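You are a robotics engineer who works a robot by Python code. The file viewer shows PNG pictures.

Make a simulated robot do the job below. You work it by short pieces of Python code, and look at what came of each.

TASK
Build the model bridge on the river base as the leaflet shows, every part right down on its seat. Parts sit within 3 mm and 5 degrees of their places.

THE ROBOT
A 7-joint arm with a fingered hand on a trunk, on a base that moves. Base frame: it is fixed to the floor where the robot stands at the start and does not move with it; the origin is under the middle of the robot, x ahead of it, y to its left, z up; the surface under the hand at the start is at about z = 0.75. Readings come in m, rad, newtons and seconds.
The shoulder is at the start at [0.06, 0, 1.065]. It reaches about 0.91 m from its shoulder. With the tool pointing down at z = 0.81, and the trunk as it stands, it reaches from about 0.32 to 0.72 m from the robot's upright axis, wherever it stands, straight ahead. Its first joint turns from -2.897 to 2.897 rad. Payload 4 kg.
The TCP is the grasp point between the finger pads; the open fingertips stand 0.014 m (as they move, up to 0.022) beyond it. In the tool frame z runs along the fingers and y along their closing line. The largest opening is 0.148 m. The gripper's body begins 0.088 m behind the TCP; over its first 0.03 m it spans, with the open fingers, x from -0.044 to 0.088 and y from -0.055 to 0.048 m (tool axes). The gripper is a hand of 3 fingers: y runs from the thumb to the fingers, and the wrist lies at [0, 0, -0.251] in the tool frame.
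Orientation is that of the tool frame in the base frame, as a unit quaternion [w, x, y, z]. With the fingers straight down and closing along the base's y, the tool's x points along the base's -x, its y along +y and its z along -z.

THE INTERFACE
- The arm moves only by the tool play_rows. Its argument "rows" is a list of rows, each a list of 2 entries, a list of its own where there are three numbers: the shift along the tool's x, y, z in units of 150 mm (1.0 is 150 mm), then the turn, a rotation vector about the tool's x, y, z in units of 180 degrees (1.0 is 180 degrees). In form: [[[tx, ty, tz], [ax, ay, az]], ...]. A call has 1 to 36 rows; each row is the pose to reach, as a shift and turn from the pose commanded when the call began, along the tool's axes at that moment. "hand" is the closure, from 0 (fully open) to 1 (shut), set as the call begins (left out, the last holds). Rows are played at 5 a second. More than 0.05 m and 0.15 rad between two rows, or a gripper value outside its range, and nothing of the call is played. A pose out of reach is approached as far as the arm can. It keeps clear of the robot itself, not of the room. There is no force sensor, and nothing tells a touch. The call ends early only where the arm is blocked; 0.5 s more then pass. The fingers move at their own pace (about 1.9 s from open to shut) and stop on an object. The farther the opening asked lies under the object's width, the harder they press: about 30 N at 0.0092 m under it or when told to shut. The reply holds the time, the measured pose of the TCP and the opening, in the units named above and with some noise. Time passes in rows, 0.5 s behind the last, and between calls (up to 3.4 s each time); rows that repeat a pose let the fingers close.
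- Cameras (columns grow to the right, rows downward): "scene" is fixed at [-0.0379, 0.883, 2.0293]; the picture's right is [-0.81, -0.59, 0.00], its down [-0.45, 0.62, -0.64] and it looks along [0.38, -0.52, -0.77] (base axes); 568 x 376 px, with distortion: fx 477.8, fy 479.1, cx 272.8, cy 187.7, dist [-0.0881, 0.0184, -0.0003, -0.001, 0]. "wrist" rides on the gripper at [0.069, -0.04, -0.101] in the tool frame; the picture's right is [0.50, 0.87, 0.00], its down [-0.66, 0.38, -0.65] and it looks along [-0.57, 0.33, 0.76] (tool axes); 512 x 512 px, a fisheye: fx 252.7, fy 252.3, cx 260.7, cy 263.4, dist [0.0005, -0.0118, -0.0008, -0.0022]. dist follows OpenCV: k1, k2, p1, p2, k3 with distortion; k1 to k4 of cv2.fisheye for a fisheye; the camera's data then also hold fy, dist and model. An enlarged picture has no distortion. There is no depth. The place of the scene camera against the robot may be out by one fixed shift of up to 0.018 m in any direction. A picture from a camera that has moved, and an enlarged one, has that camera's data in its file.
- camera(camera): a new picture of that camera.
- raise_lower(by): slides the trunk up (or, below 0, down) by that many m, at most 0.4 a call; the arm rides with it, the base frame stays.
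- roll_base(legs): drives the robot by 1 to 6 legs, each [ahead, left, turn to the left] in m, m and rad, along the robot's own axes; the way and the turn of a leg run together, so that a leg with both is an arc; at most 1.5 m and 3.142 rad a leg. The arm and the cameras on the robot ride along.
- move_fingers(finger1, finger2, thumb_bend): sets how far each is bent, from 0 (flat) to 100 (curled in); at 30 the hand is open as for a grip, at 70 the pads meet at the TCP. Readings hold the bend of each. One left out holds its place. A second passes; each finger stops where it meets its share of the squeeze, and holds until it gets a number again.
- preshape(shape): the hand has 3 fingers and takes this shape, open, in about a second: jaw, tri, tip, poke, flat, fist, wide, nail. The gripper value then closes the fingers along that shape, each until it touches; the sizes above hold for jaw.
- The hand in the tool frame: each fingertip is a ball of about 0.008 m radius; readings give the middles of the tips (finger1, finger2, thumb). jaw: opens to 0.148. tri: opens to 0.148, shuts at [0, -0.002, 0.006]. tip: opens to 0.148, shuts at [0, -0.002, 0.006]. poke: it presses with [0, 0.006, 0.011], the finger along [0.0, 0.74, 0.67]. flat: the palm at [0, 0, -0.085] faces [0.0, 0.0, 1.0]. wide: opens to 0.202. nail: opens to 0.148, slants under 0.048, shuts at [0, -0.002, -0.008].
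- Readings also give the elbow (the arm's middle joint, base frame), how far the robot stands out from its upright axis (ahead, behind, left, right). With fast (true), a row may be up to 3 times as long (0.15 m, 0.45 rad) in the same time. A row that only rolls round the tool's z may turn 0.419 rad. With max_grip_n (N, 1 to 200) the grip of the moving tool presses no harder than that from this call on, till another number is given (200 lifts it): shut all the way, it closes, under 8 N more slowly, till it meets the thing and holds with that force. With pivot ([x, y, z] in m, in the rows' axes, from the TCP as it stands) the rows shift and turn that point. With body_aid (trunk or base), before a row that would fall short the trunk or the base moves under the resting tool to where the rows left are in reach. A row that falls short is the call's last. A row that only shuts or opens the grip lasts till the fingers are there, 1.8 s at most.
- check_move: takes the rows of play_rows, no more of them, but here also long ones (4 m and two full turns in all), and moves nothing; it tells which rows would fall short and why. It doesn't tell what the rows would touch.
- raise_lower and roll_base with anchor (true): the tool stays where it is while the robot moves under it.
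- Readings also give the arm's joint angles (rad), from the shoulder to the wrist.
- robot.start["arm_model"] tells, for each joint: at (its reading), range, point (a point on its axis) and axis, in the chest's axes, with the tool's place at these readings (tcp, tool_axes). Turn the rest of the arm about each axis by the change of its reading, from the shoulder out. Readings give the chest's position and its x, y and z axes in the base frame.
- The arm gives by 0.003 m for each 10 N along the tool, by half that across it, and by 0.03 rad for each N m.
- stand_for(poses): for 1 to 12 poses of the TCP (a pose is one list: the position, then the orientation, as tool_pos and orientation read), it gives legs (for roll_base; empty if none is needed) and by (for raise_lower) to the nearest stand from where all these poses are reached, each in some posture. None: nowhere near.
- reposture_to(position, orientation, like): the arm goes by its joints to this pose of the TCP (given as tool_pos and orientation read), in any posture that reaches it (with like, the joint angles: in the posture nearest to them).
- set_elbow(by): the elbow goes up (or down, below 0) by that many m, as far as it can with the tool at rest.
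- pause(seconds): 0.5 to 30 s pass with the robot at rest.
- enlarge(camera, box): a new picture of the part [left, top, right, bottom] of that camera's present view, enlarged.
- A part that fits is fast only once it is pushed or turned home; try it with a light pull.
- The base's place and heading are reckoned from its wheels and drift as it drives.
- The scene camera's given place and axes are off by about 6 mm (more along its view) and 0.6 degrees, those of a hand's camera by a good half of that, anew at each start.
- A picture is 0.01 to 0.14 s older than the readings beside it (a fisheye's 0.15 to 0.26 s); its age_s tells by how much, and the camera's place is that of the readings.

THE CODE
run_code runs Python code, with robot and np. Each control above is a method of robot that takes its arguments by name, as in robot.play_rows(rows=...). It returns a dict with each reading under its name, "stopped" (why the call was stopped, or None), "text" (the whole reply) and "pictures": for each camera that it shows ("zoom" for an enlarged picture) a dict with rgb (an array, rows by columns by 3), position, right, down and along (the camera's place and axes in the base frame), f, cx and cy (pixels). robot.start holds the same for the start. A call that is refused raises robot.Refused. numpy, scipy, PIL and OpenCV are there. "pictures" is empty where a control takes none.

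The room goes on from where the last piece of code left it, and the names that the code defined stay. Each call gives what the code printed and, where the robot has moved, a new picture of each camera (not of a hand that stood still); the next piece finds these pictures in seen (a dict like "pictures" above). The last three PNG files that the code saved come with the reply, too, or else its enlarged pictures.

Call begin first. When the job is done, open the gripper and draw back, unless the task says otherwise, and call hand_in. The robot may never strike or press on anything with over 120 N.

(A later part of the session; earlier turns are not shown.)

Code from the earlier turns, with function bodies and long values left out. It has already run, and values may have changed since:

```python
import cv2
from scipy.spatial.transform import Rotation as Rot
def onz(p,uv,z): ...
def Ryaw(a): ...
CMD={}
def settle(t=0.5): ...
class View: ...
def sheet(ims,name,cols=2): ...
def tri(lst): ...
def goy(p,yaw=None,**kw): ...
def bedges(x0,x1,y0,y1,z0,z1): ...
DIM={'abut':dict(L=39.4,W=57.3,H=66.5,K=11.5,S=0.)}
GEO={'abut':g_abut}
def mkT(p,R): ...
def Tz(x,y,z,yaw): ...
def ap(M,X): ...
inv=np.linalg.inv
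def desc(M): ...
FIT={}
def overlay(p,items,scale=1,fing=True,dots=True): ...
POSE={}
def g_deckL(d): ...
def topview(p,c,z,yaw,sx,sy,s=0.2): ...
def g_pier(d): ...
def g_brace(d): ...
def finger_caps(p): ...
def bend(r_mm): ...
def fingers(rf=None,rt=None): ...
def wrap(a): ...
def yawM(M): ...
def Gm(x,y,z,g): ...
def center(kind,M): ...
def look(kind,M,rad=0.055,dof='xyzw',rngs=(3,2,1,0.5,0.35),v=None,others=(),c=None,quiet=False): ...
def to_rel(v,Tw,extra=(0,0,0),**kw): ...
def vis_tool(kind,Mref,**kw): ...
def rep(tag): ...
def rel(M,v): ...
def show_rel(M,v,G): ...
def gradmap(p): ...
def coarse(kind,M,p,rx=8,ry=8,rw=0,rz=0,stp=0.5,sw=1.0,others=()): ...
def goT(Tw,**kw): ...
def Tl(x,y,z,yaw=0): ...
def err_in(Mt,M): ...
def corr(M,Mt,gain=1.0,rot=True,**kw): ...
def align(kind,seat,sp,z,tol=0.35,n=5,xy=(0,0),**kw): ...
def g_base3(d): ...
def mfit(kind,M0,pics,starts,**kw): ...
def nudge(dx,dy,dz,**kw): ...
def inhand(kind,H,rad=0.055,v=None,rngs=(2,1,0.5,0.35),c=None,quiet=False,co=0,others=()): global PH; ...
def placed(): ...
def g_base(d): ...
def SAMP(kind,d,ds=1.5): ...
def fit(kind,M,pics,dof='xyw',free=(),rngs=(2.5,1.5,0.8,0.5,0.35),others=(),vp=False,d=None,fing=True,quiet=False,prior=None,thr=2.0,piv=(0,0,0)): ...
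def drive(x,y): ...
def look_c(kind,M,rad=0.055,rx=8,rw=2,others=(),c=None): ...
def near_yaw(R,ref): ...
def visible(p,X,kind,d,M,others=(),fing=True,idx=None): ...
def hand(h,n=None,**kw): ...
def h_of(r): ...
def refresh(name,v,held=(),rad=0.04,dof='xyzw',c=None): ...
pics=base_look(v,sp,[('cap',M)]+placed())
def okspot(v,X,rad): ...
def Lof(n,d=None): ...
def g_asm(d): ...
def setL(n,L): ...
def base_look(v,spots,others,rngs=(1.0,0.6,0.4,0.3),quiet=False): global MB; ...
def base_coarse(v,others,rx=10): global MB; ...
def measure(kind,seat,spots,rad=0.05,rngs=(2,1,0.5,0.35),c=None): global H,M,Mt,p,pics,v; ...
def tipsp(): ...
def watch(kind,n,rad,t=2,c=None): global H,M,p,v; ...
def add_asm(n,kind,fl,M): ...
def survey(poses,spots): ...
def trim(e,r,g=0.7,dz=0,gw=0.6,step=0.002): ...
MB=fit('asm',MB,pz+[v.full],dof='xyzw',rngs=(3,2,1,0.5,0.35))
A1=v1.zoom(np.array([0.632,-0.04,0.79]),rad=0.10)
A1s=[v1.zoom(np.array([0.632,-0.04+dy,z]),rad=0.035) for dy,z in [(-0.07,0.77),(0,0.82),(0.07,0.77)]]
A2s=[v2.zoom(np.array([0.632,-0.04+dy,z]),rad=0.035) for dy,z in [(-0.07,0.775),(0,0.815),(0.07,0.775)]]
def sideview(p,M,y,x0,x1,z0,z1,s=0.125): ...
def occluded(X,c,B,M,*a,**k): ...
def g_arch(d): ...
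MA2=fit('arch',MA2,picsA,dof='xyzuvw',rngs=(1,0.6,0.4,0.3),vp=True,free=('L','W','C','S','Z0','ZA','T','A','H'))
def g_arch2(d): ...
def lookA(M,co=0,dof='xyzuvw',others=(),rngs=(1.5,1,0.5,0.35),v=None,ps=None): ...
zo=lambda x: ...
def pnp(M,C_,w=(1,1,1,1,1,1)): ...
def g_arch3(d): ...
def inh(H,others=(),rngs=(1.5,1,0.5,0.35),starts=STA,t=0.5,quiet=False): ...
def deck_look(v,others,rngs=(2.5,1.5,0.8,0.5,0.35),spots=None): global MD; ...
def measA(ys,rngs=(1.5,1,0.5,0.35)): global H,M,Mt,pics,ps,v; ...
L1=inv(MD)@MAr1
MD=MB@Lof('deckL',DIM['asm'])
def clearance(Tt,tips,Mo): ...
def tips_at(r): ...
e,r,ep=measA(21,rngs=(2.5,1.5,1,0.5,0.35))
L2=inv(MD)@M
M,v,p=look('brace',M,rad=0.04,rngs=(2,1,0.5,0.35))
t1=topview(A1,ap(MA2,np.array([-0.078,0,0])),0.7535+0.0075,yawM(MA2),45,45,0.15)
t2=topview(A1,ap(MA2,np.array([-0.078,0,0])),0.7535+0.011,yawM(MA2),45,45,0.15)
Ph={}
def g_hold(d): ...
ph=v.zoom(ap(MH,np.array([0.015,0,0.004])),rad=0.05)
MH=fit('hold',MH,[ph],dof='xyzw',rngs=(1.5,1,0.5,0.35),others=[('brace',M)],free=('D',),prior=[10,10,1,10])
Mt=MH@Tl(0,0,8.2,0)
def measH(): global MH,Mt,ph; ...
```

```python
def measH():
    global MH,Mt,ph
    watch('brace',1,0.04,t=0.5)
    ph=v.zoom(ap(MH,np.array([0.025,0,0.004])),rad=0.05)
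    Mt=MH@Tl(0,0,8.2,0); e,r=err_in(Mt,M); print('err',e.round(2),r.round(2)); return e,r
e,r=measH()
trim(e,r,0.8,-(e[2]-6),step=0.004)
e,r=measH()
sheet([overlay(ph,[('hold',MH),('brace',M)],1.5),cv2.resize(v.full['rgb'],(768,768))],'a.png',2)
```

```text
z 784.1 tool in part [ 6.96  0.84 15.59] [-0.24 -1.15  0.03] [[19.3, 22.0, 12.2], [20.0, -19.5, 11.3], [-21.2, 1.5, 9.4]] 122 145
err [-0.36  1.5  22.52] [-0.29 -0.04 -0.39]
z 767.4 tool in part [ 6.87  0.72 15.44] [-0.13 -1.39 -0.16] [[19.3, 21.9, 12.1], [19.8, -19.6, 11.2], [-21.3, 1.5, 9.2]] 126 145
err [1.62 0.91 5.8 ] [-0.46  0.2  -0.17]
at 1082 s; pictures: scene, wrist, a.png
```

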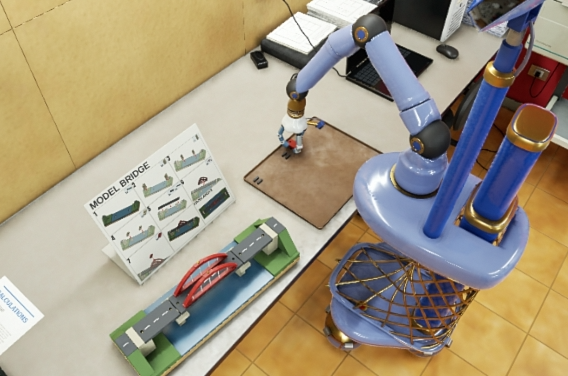

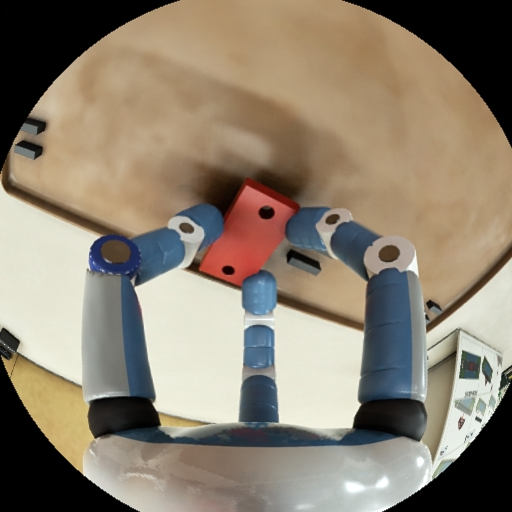

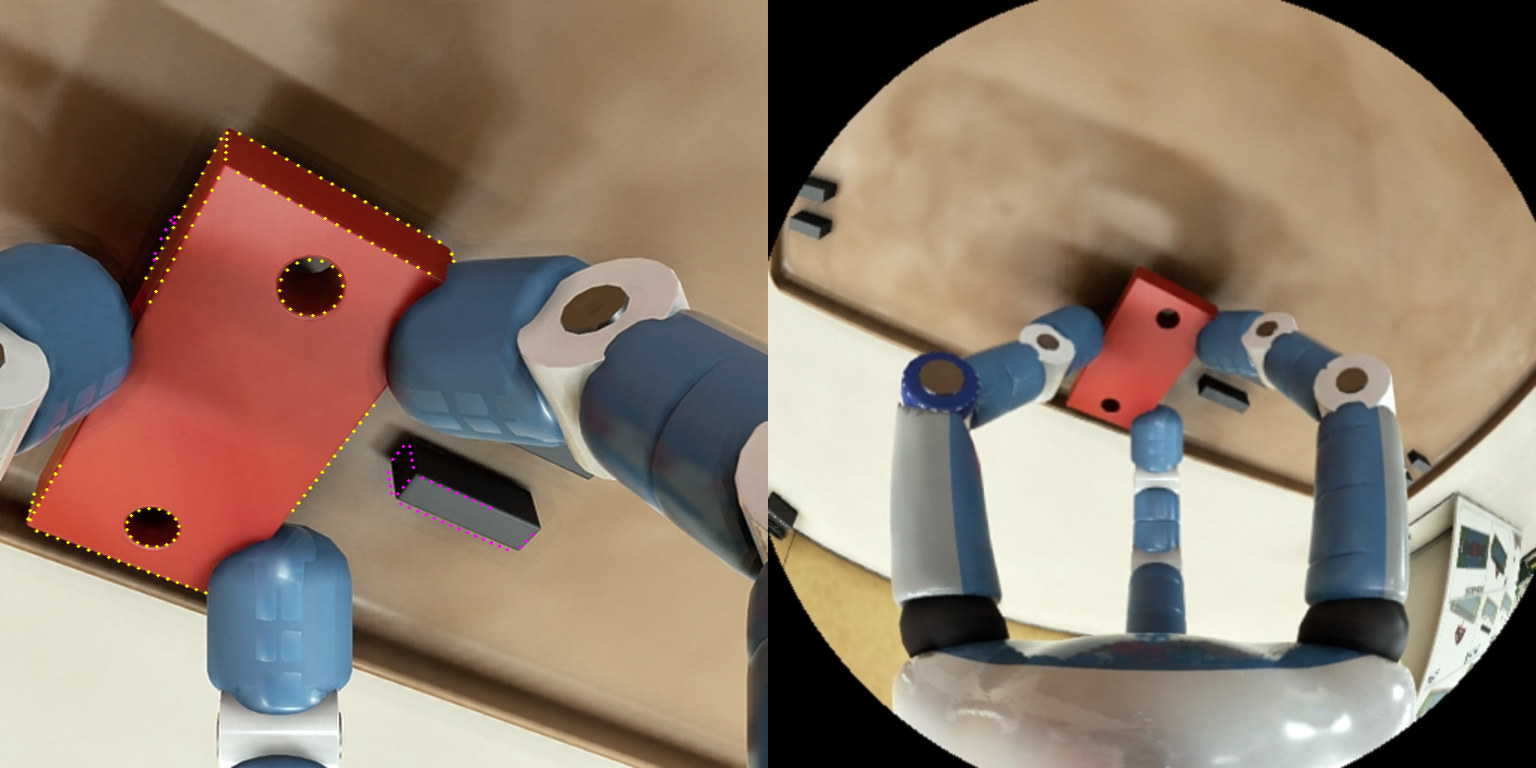

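```python
trim(e,r,0.6,-(e[2]-0.5),step=0.002); e,r=measH()
z0=M[2,3]
nudge(0,0,-1.8,step=0.002); e,r=measH()
print('sank',(z0-M[2,3])*1000)
if z0-M[2,3]>0.0012:
    z0=M[2,3]; nudge(0,0,-1.2,step=0.002); e,r=measH(); print('sank',(z0-M[2,3])*1000)
```

```text
z 761.9 tool in part [ 6.88  0.71 15.42] [-0.12 -1.31 -0.18] [[19.3, 21.9, 12.1], [19.8, -19.6, 11.2], [-21.3, 1.5, 9.2]] 126 145
err [0.19 0.44 0.26] [-0.34  0.08  0.35]
z 760.8 tool in part [ 6.77  0.72 15.27] [-0.21 -1.74 -0.15] [[19.2, 21.9, 12.0], [19.7, -19.6, 11.1], [-21.4, 0.2, 9.4]] 129 147
err [-0.13 -1.21 -0.8 ] [-0.27  0.55  0.29]
sank 1.0559548559451182
at 1086 s; pictures: scene, wrist, 2717_zoom.png, 2722_zoom.png, 2723_zoom.png
```

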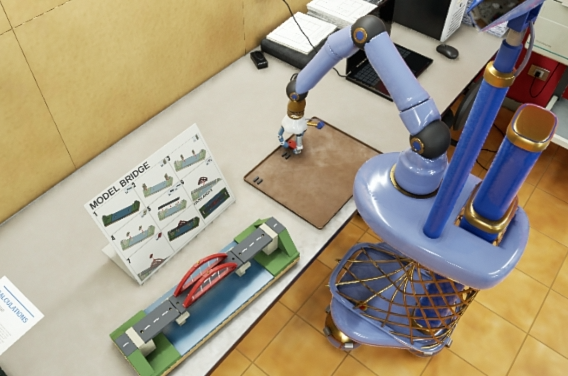

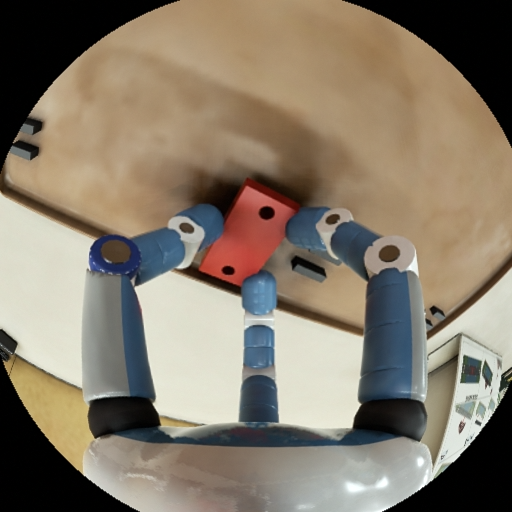

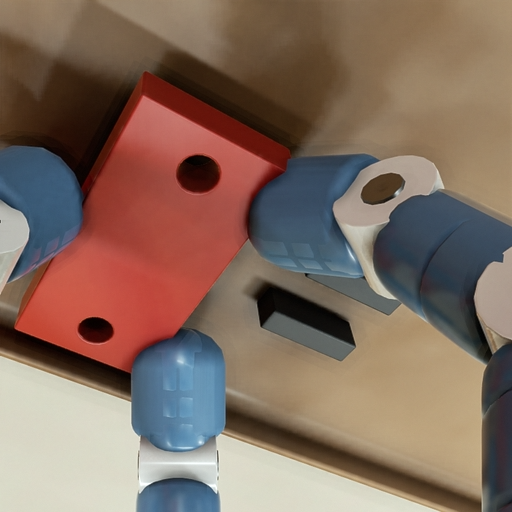

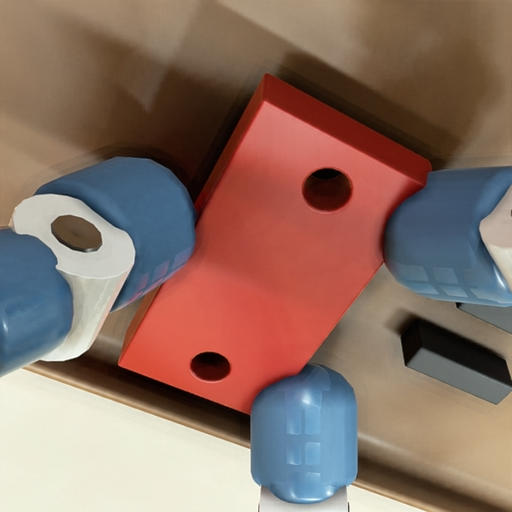

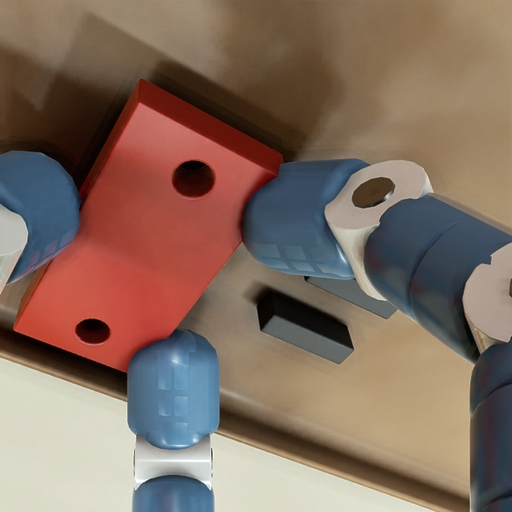

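```python
hand(h_of(34.5),max_grip_n=6)
M0=Tz(*M[:3,3],yawM(M))
M,v,p=look('brace',M0,rad=0.04,dof='xyzuvw',rngs=(2,1,0.5,0.35)); G=Gm(7.2,0,12.2,-90); show_rel(M,v,G)
Mv=Tz(*M[:3,3],yawM(M))
dp=(Mv@G)[:3,3]-v.p; print(dp*1000)
goT(mkT(CMD['p']+dp,Ryaw(yawM(Mv)-90)),step=0.002)
M,v,p=look('brace',Mv,rad=0.04,dof='xyzuvw',rngs=(2,1,0.5,0.35)); show_rel(M,v,G)
sheet([overlay(p,[('brace',M)],1.5),cv2.resize(v.full['rgb'],(768,768))],'a.png',2)
```

```text
tips [[29.2, 16.6, 5.8], [-29.1, 17.4, 6.2], [-0.6, -34.2, 5.3]] w 0.0513
brace (626.3 -162.0 760.6) yaw 87.18 lean(-0.25 1.07) | pts 197/198 inl 178 med 0.032 sd [0.08 0.04 0.11 0.18 0.13 0.06] {}
tool in part frame [ 7.4   0.77 15.16] want [ 7.2  0.  12.2] rot err [-0.17 -2.27 -0.09]
[ 0.8269 -0.5209 -2.8142]
brace (626.4 -161.9 760.9) yaw 87.18 lean(-0.28 1.01) | pts 201/203 inl 184 med 0.030 sd [0.07 0.03 0.1  0.17 0.13 0.05] {}
tool in part frame [ 6.54  0.17 12.35] want [ 7.2  0.  12.2] rot err [ 0.29 -1.2  -0.08]
at 1090 s; pictures: scene, wrist, a.png
```

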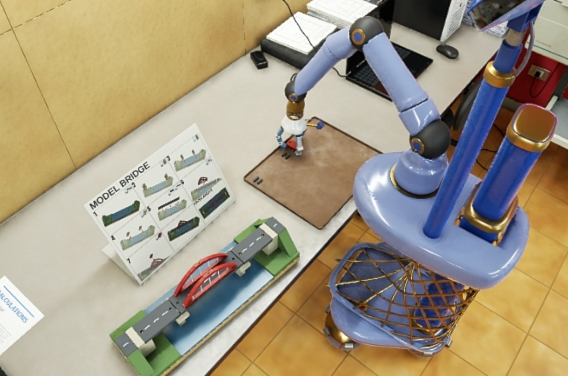

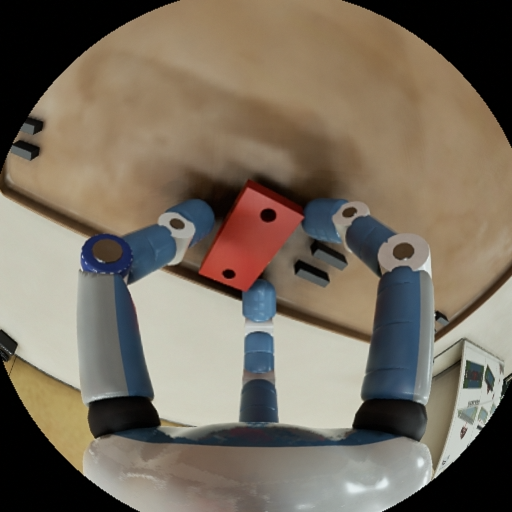

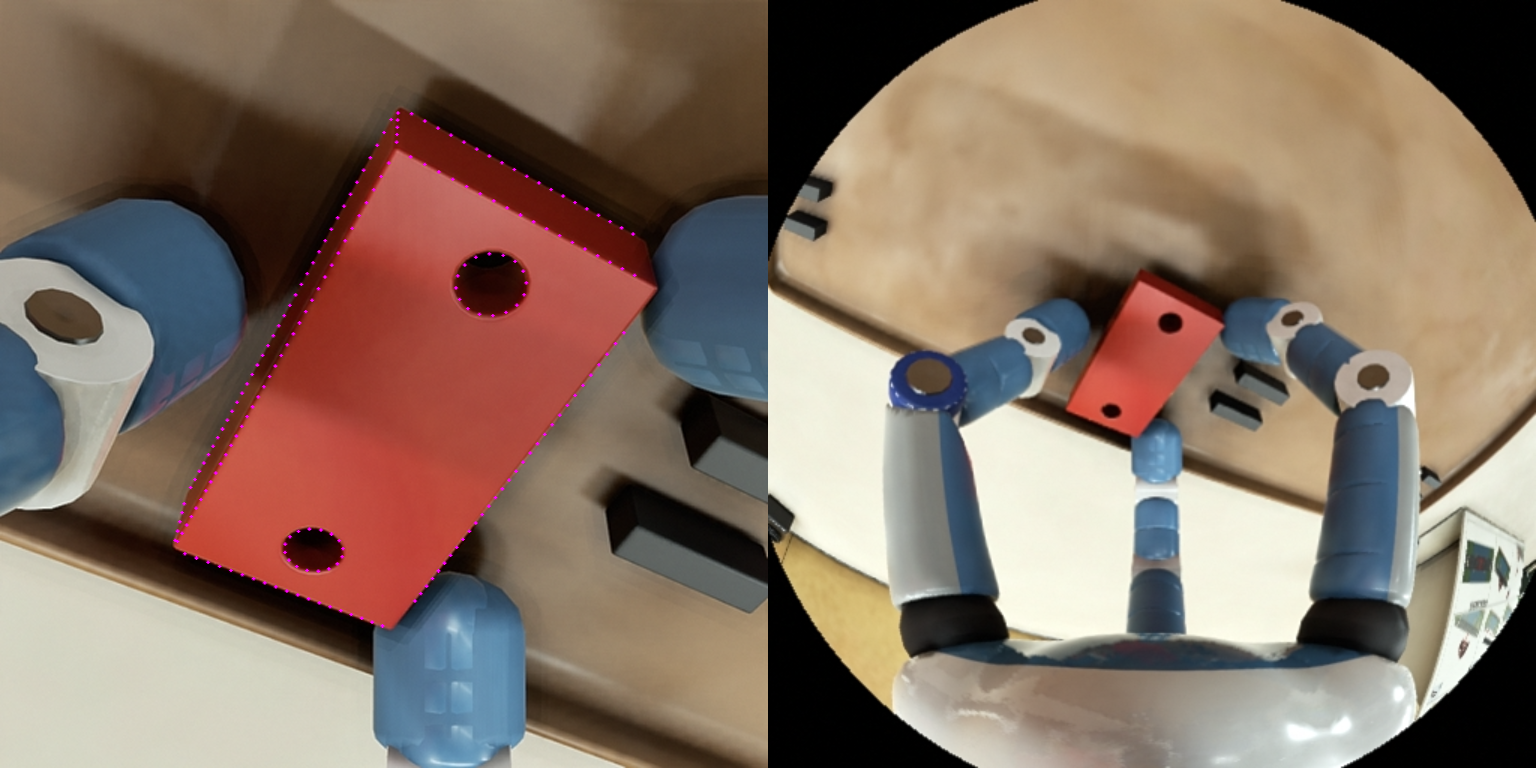

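```python
Rb=inv(Tz(*M[:3,3],yawM(M)))@M; print(np.degrees(Rot.from_matrix(Rb[:3,:3]).as_rotvec()))
H=inv(mkT(v.p,v.R))@M; Mt=Tz(*M[:3,3],yawM(M))
hand(h_of(31),max_grip_n=6)
watch('brace',1,0.04,t=0.5)
hand(h_of(28.0),max_grip_n=6)
watch('brace',2,0.04,t=1.2)
nudge(0,0,10,step=0.002)
watch('brace',2,0.04,t=1.5)
sheet([overlay(p,[('brace',M)],1.5),cv2.resize(v.full['rgb'],(768,768))],'a.png',2)
```

```text
[-0.3332  0.998   0.0029]
tips [[27.0, 14.7, 5.5], [-26.0, 14.8, 6.2], [0.7, -30.6, 6.5]] w 0.0439
z 761.0 tool in part [ 7.28 -0.06 12.31] [ 0.26 -1.27 -0.21] [[22.2, 26.9, 7.3], [22.1, -26.1, 6.3], [-23.2, 0.8, 5.1]] 151 172
tips [[22.2, 14.4, 5.0], [-20.8, 13.9, 4.9], [0.0, -26.6, 5.7]] w 0.0399
z 761.2 tool in part [ 4.82 -0.03 12.08] [ 0.71 -1.17  0.36] [[18.8, 24.0, 7.5], [18.1, -23.1, 6.2], [-21.7, -0.1, 5.8]] 128 149
z 761.2 tool in part [ 4.5  -0.13 12.07] [ 0.65 -1.22 -0.22] [[18.7, 23.8, 7.4], [18.4, -22.8, 6.0], [-22.0, 0.0, 5.8]] 132 153
z 770.8 tool in part [ 4.57 -0.1  12.2 ] [ 0.71 -1.41  0.03] [[18.7, 23.9, 7.6], [18.6, -22.7, 6.2], [-21.9, -0.0, 5.8]] 130 151
z 770.9 tool in part [ 4.57 -0.1  12.18] [ 0.72 -1.43  0.02] [[18.7, 23.9, 7.6], [18.6, -22.7, 6.1], [-21.9, -0.0, 5.8]] 134 151
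at 1104 s; pictures: scene, wrist, a.png
```

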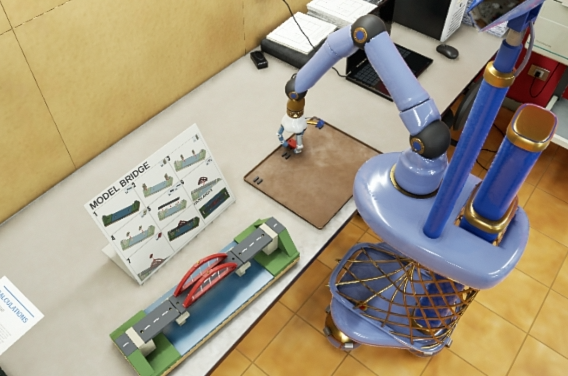

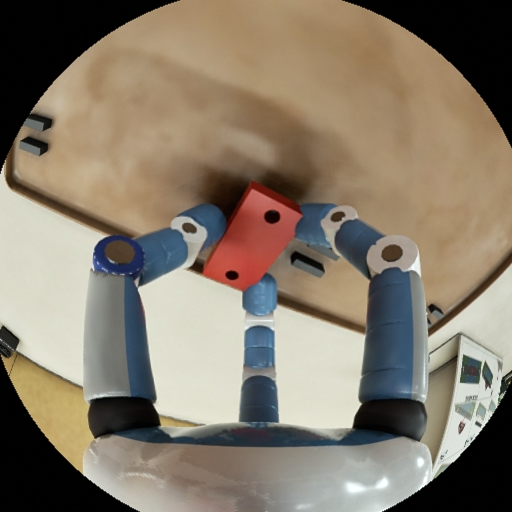

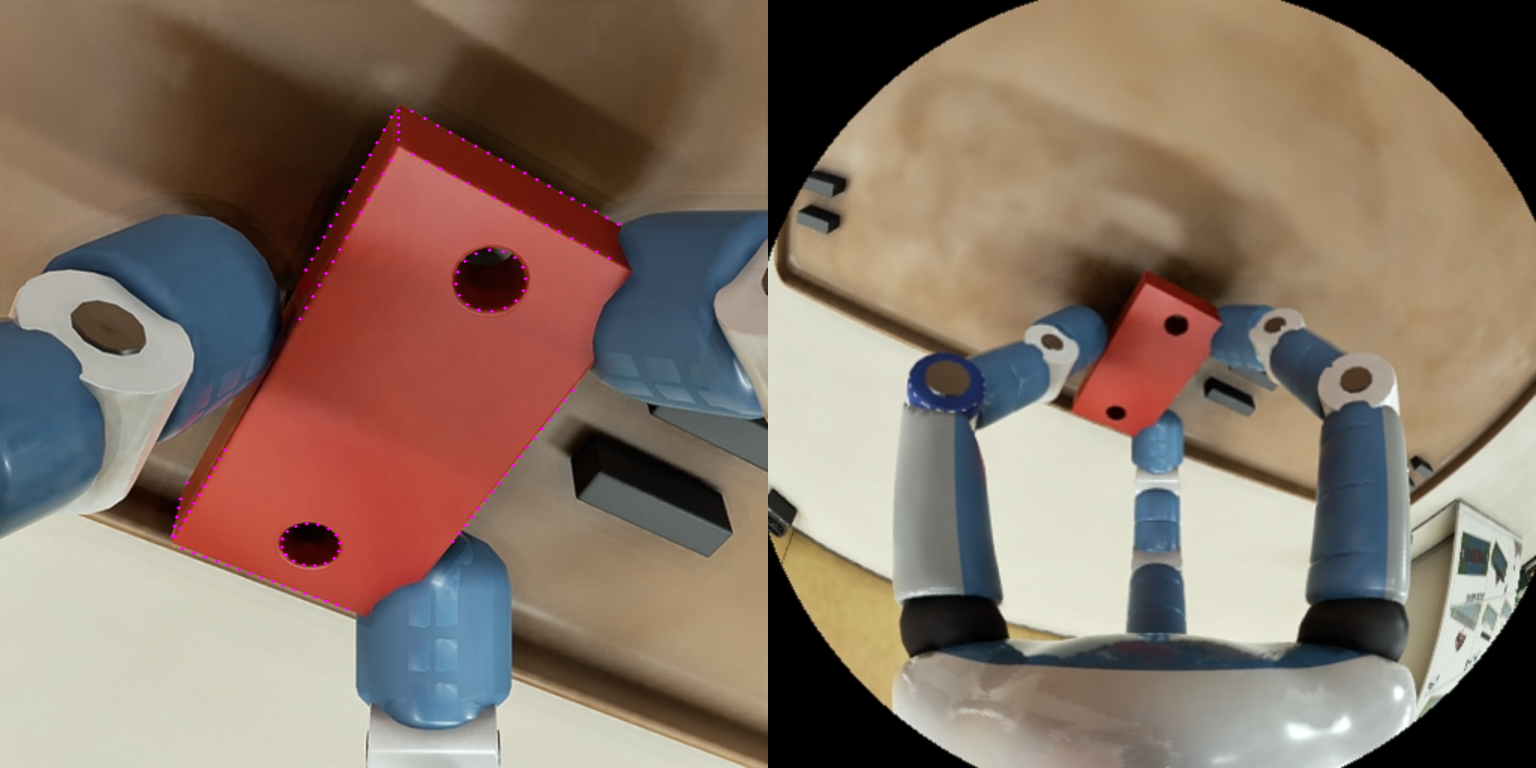

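```python
goy((CMD['p'][0],CMD['p'][1],0.83),step=0.01)
goy((0.545,-0.12,0.995),-9,step=0.012)
watch('brace',1,0.04,t=0.5)
drive(0.02,-0.10); drive(0.02,0.36)
watch('brace',1,0.04,t=0.5)
oth=[('brace',M),('arch',MD@L1),('arch',MD@L2)]
base_coarse(v,oth,rx=14)
MD=MB@Lof('deckL',DIM['asm'])
sheet([overlay(v.full,[('asm',MB),('brace',M),('arch',MD@L1),('arch',MD@L2)],2.2)],'a.png',1)
```

```text
z 982.7 tool in part [ 4.6   0.02 12.23] [ 0.61 -1.17  0.29] [[18.6, 24.0, 7.6], [18.7, -22.5, 6.2], [-21.9, -0.0, 6.0]] 122 150
robot [0.021, -0.0997, 0.015] tool [ 0.4652 -0.0804  0.9948] -8.962349093004557
robot [0.0208, 0.369, 0.02] tool [0.4618 0.3907 0.9944] -8.426169181647246
z 982.0 tool in part [ 4.78 -0.06 12.29] [1.51 0.51 0.08] [[18.7, 24.0, 7.6], [18.7, -22.6, 5.5], [-21.9, 0.0, 6.8]] 128 151
asm (468.7 475.3 752.4) yaw 81.47 lean(0.00 0.00) | pts 2424/2611 inl 765 med 0.261 sd [0.04 0.05 0.08 0.01] {}
at 1117 s; pictures: scene, wrist, a.png
```

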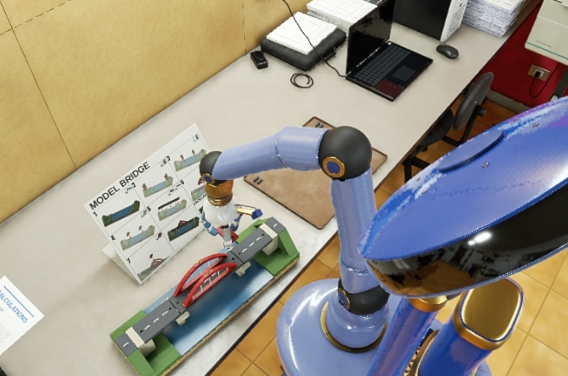

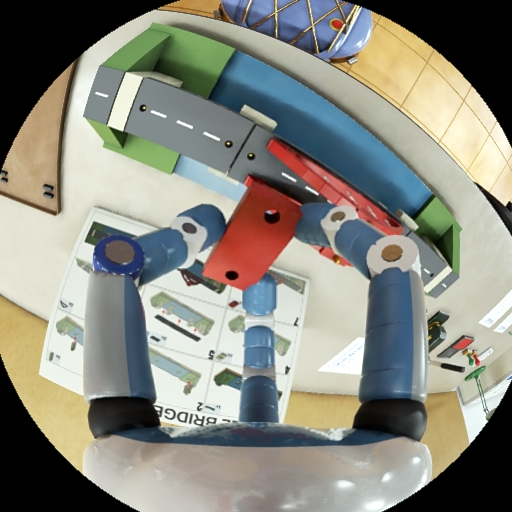

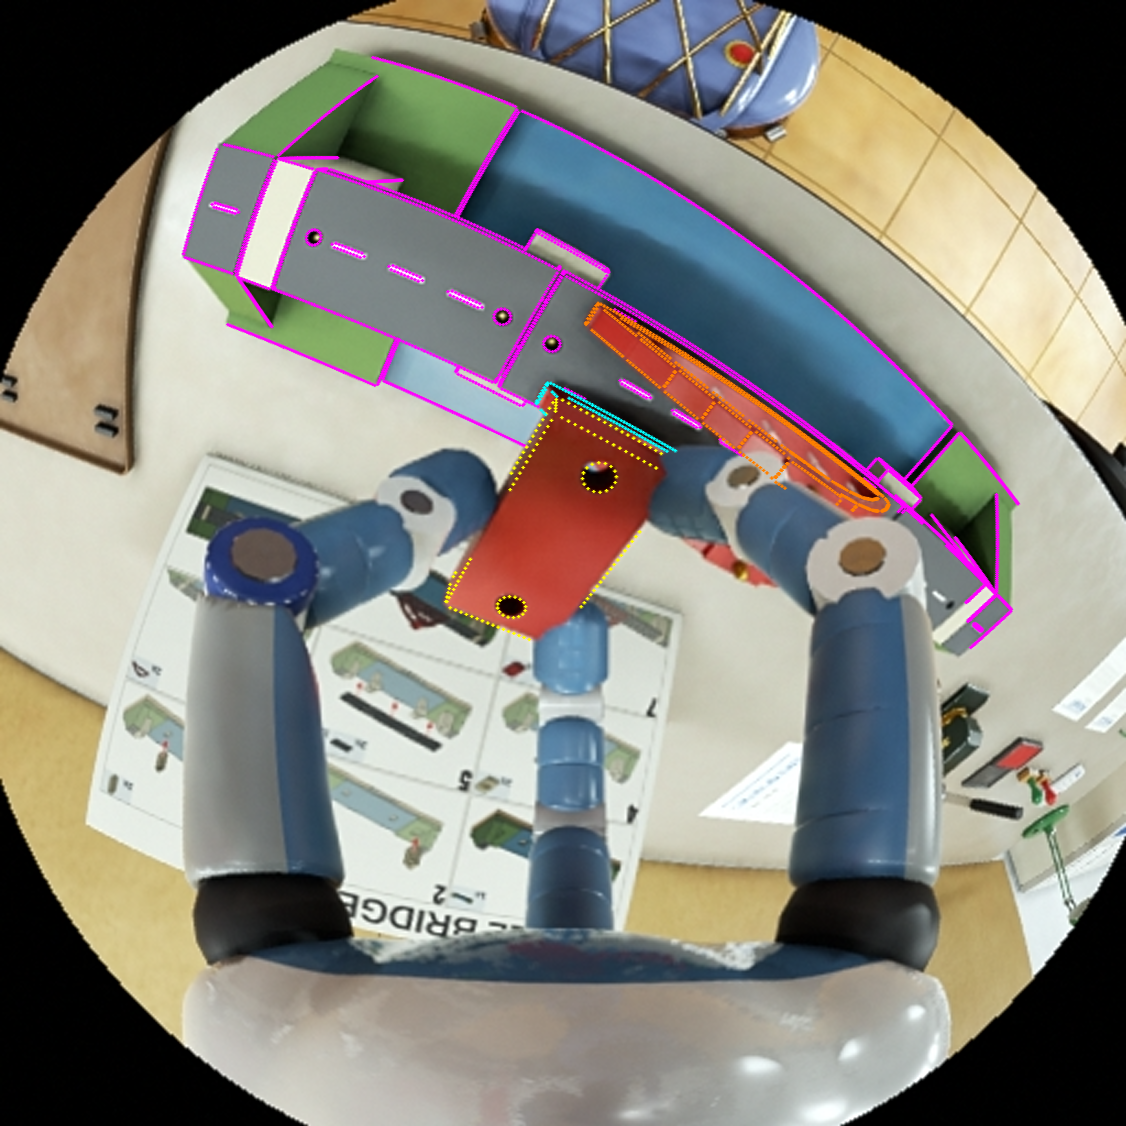

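```python
DIM['brace'].update(L=29.85,W=57.7,H=10.0,R=3.64)
def g_top(d):
    E,B,_=g_deckL(DIM['deckL']); E=[np.array(e,float) for e in E]; B=list(B); s=d['s']
    for x,y in((d['x1'],d['y1']),(d['x2'],d['y2'])):
        e,b,_=g_arch2(DIM['arch']); o=np.array([x,y,12.0])
        E+=list(np.array(e,float)*s+o)
        for q in b:
            r6=(np.array(q[:6],float).reshape(3,2)*s+o[:,None]).ravel(); B.append(tuple(r6)+tuple(q[6:]))
    return E,B,{}
GEO['top']=g_top; DIM['top']=dict(s=1.005,x1=0.1,y1=-21.0,x2=0.5,y2=20.9)
SB=Tl(0.3,-0.05,77.1,-0.5)
tsp=[(-50,15,50,36),(0,22,55,30),(45,20,45,40),(-85,0,12,35)]
def measB(rngs=(2,1,0.5,0.35),free=()):
    global H,M,v,p,pics,Mt,MD
    H0=H
    H,M,v,p=inhand('brace',H,rad=0.04,quiet=True,rngs=(1.5,1,0.5,0.35)); f1=(FIT['inl'],FIT['nvis'])
    pics=[v.zoom(ap(MD,np.array(s[:3])/1000),rad=s[3]/1000) for s in tsp]
    MD=mfit('top',Tz(*MD[:3,3],yawM(MD)),pics,[(0,0,0),(0.8,0.8,0),(-0.8,-0.8,0)],dof='xyzuvw',prior=[10,10,10,0.3,0.3,10],rngs=rngs,others=[('brace',M)],piv=(0,0,60),free=free); f2=(FIT['inl'],FIT['nvis'])
    if free: print({k:round(FIT['d'][k],3) for k in free})
    Mt=MD@SB; e,r=err_in(Mt,M); D=inv(H0)@H
    print('err mm',e.round(2),'deg',r.round(2),'| slip',(D[:3,3]*1000).round(2),np.degrees(Rot.from_matrix(D[:3,:3]).as_rotvec()).round(2),'| fits',f1,f2,'| deck',desc(MD),'| lag',((v.p-CMD['p'])*1000).round(1))
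    return e,r
watch('brace',1,0.04,t=0.5)
Mt=MD@SB
corr(M,Mt@Tl(0,0,45,0),rot=False,step=0.01); goy(CMD['p'],CMD['yaw']+wrap(yawM(Mt)-yawM(M)))
e,r=measB(rngs=(3,2,1,0.5,0.35))
sheet([overlay(q,[('top',MD),('brace',M)],1.0) for q in pics+[p]],'a.png',3)
```

```text
z 982.5 tool in part [ 4.93 -0.37 11.82] [1.42 0.5  0.06] [[18.9, 23.7, 7.1], [18.8, -22.9, 5.0], [-21.7, -0.3, 6.4]] 119 147
err mm [-0.64 -0.37 44.22] deg [-1.23 -0.41  0.1 ] | slip [-0.1   0.15  0.2 ] [0.57 0.25 0.09] | fits (122, 148) (1680, 2465) | deck (470.0 477.3 848.8) yaw 81.39 lean(0.31 -0.04) | lag [ 2.1  0.7 -0.6]
at 1122 s; pictures: scene, wrist, a.png
```

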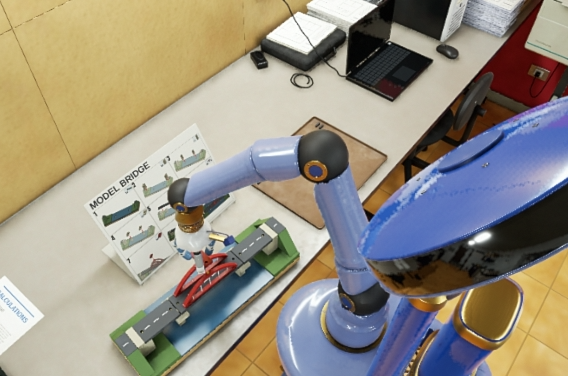

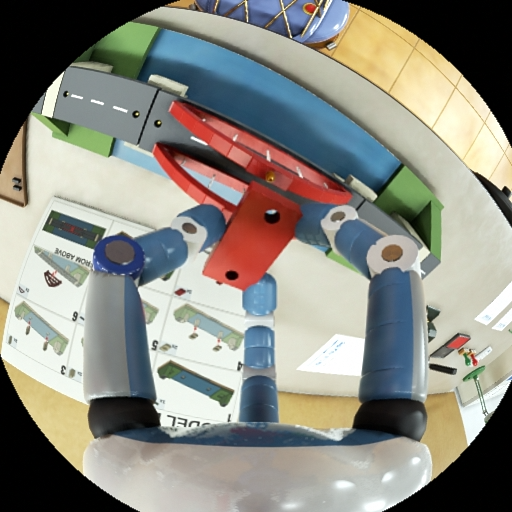

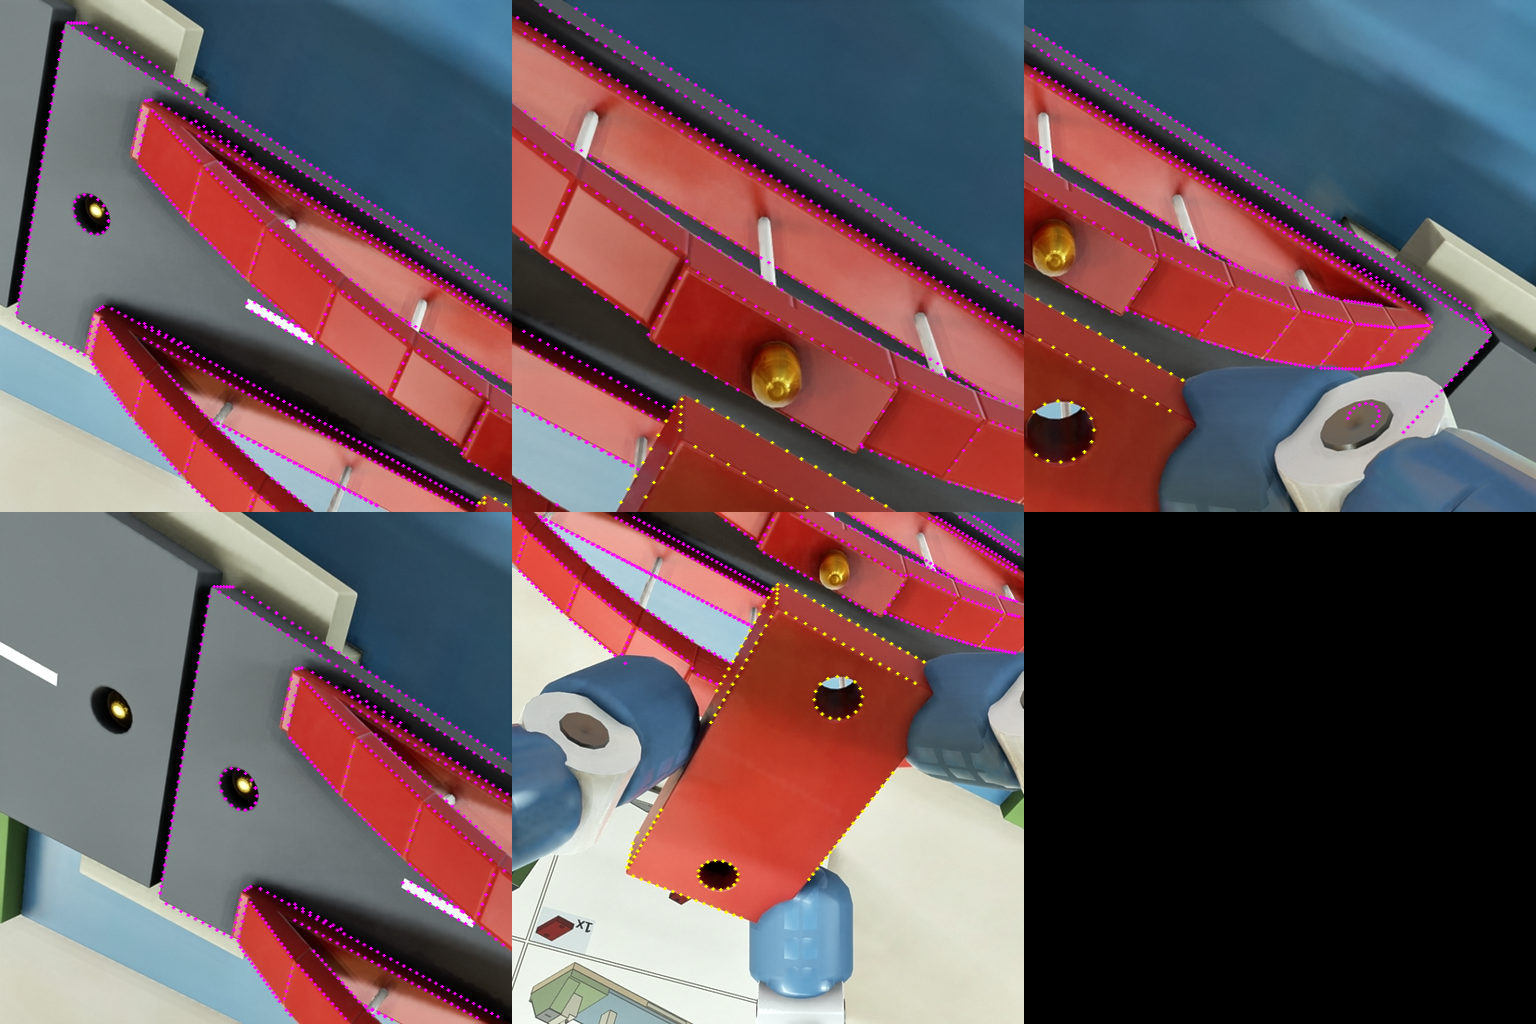

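```python
Rbias=mkT(np.zeros(3),Rot.from_rotvec(np.radians([-0.3,0.4,0])).as_matrix())
corr(M,Mt@Tl(0,0,24,0)@Rbias,step=0.005)
e,r=measB()
trim(e,r,0.7,-(e[2]-16),step=0.003); e,r=measB()
trim(e,r,0.65,-(e[2]-12),step=0.002); e,r=measB()
if np.abs(e[:2]).max()>0.6:
    trim(e,r,0.6,-(e[2]-11.3),step=0.002); e,r=measB()
sheet([overlay(q,[('top',MD),('brace',M)],1.0) for q in pics+[p]],'a.png',3)
```

```text
err mm [ 0.23  1.46 24.32] deg [-0.29  0.3   0.03] | slip [0.   0.01 0.  ] [ 0.19 -0.11 -0.04] | fits (120, 148) (1503, 2252) | deck (470.1 477.7 849.0) yaw 81.49 lean(0.27 -0.16) | lag [ 0.7  1.3 -0.1]
err mm [-0.37  0.41 16.96] deg [0.07 0.64 0.05] | slip [-0.02  0.05  0.09] [0.02 0.01 0.01] | fits (128, 148) (1466, 2245) | deck (470.9 477.6 849.1) yaw 81.50 lean(0.26 -0.09) | lag [1.5 1.  0.9]
err mm [-0.07  0.36 10.9 ] deg [-0.03  0.76  0.02] | slip [-0.01 -0.01 -0.01] [-0.1   0.09 -0.03] | fits (124, 148) (1495, 2221) | deck (470.9 477.8 848.9) yaw 81.45 lean(0.26 -0.14) | lag [ 1.3  1.2 -0.5]
at 1127 s; pictures: scene, wrist, a.png
```

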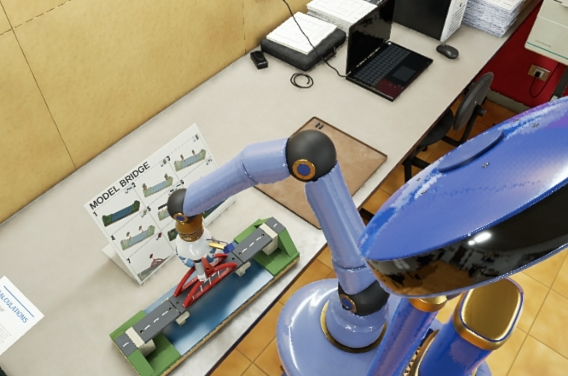

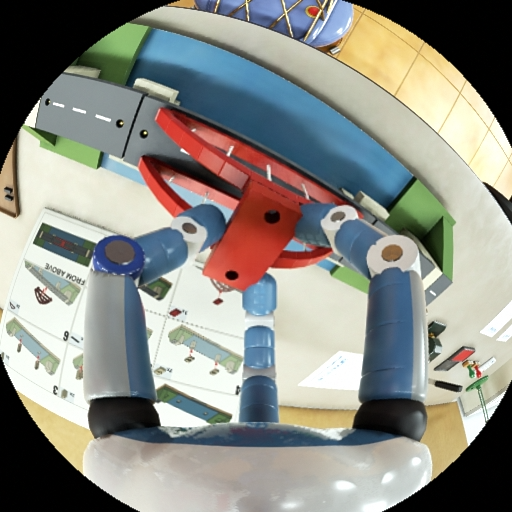

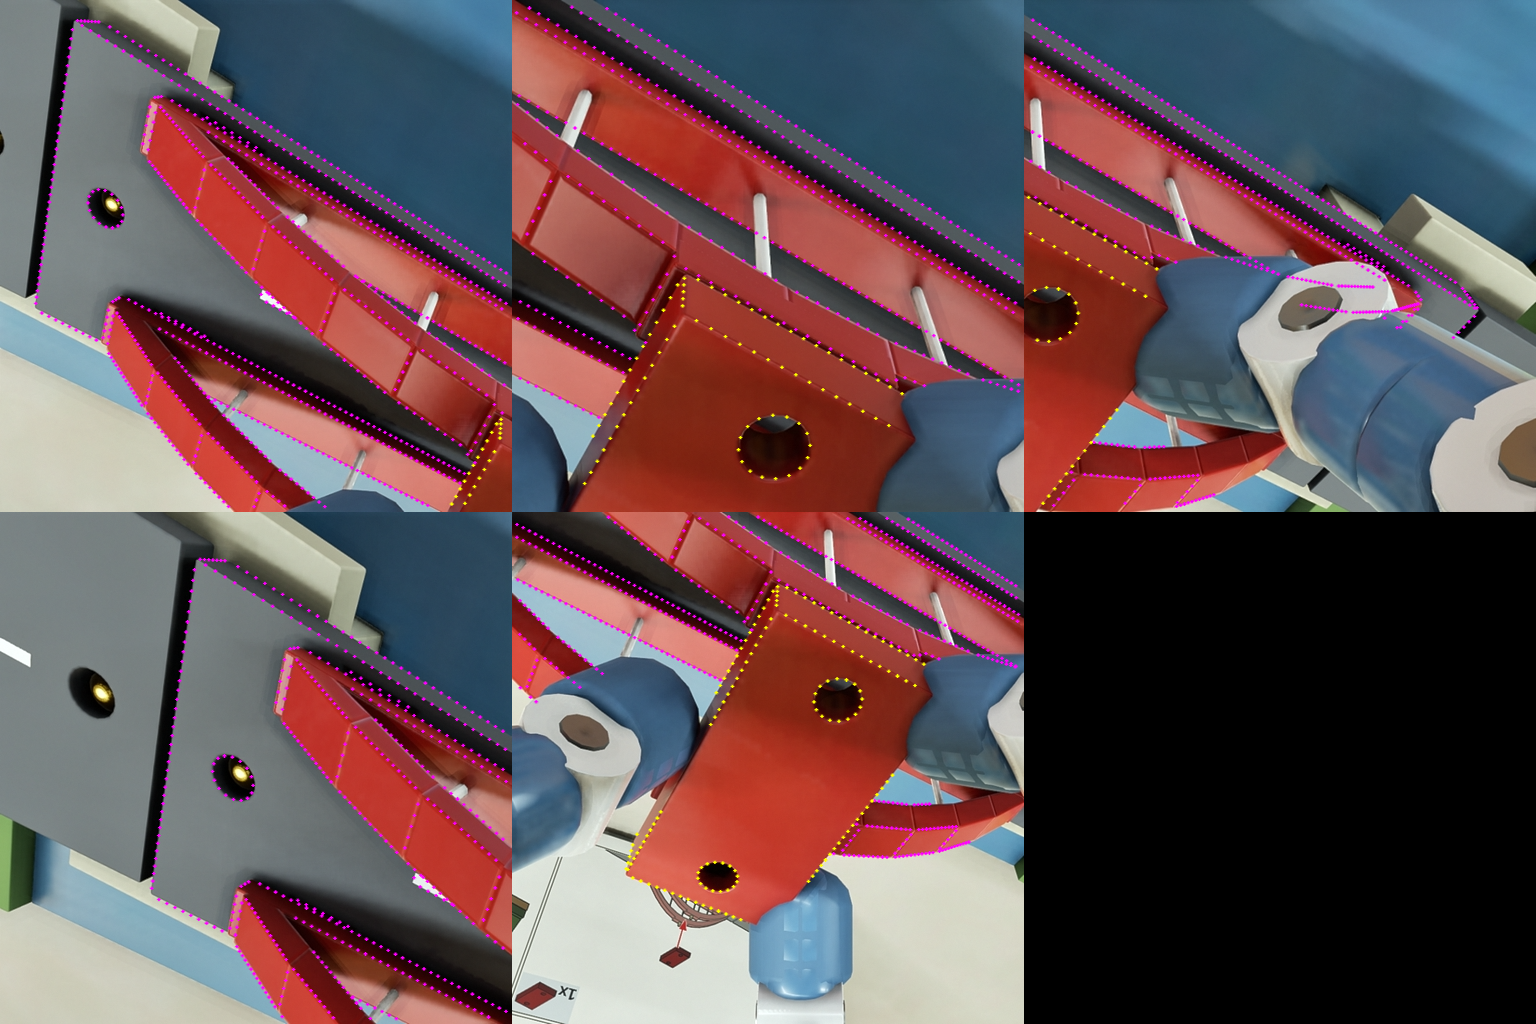

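```python
for k in range(6):
    H0=H.copy()
    dz=-min(2.6,e[2]+0.2)
    trim(e,r,0.45,dz,gw=0.3)
    e,r=measB()
    D=inv(H0)@H
    if np.abs(D[:3,3]).max()>0.0007 or np.abs(np.degrees(Rot.from_matrix(D[:3,:3]).as_rotvec())).max()>1.0 or e[2]<0.4: break
sheet([cv2.resize(p['rgb'],(768,768)),overlay(p,[('top',MD),('brace',M)],1.5)],'a.png',2)
```

```text
err mm [-0.27  0.25  8.69] deg [-0.02  0.47  0.06] | slip [ 0.02 -0.03 -0.02] [ 0.06 -0.11  0.01] | fits (123, 148) (1471, 2191) | deck (470.2 476.5 849.1) yaw 81.51 lean(0.27 0.06) | lag [ 0.6 -0.   0.2]
err mm [-0.44  1.15  6.78] deg [0.03 0.99 0.04] | slip [-0.06  0.08  0.09] [-0.02  0.14  0.05] | fits (121, 148) (1405, 2126) | deck (470.0 476.7 849.6) yaw 81.49 lean(0.17 -0.33) | lag [-0.8 -0.5  1.3]
err mm [0.41 0.32 4.71] deg [-0.33  0.83 -0.27] | slip [-0.04  0.02  0.07] [-0.26 -0.12 -0.3 ] | fits (116, 146) (1425, 2161) | deck (470.4 476.5 848.9) yaw 81.53 lean(0.21 -0.28) | lag [0.1 0.  1.1]
err mm [0.42 0.51 4.36] deg [-1.3  -0.7  -0.22] | slip [-0.18  0.2   0.3 ] [-0.2  -1.19 -0.06] | fits (116, 145) (1327, 2165) | deck (470.2 476.2 848.8) yaw 81.34 lean(0.86 -0.16) | lag [0.7 0.3 2.9]
at 1132 s; pictures: scene, wrist, a.png
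```

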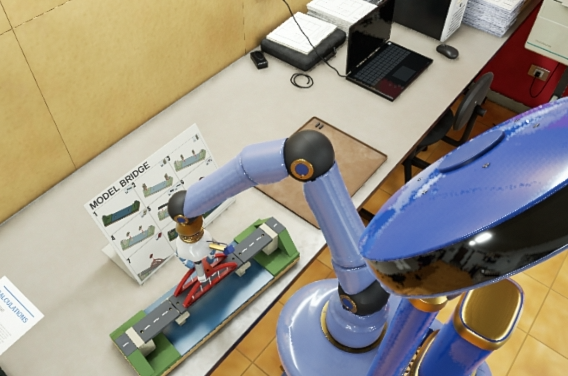

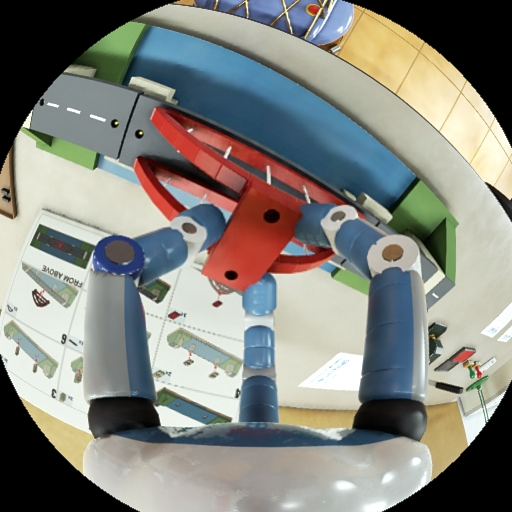

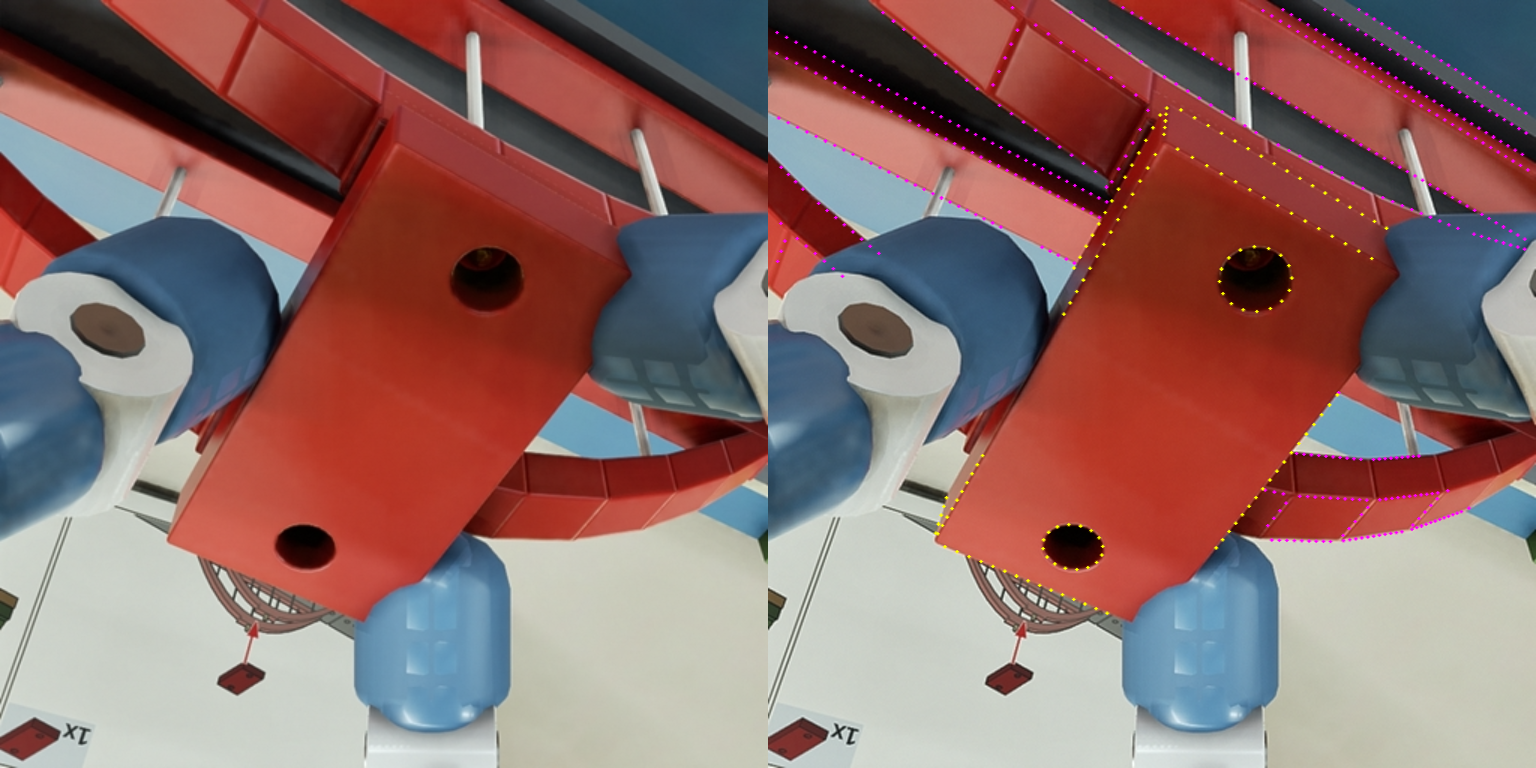

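```python
nudge(0,0,2.3,step=0.002)
e,r=measB()
hand(h_of(36),max_grip_n=6)
settle(0.5); v=View(); p=v.zoom(center('brace',M),rad=0.04)
M0=coarse('brace',Tz(*M[:3,3],yawM(M)),p,1,1,1,rz=5)
H=inv(mkT(v.p,v.R))@M0
e,r=measB()
sheet([cv2.resize(p['rgb'],(768,768)),overlay(p,[('top',MD),('brace',M)],1.5)],'a.png',2)
```

```text
err mm [0.42 0.39 4.32] deg [-1.49 -0.59 -0.15] | slip [ 0.03  0.02 -0.06] [0.12 0.03 0.02] | fits (118, 146) (1461, 2169) | deck (470.3 476.3 849.4) yaw 81.37 lean(1.19 -0.31) | lag [1.4 0.1 1.1]
tips [[31.2, 17.9, 5.6], [-31.2, 18.1, 5.4], [-0.7, -35.9, 5.8]] w 0.0551
err mm [-0.38 -0.46 -0.41] deg [-1.07  0.9  -0.37] | slip [-0.27  0.79  1.07] [-1.08  0.85 -0.12] | fits (180, 203) (1551, 2143) | deck (470.0 476.2 850.1) yaw 81.45 lean(-0.02 -0.04) | lag [ 1.  -0.3 -0.2]
at 1136 s; pictures: scene, wrist, a.png
```

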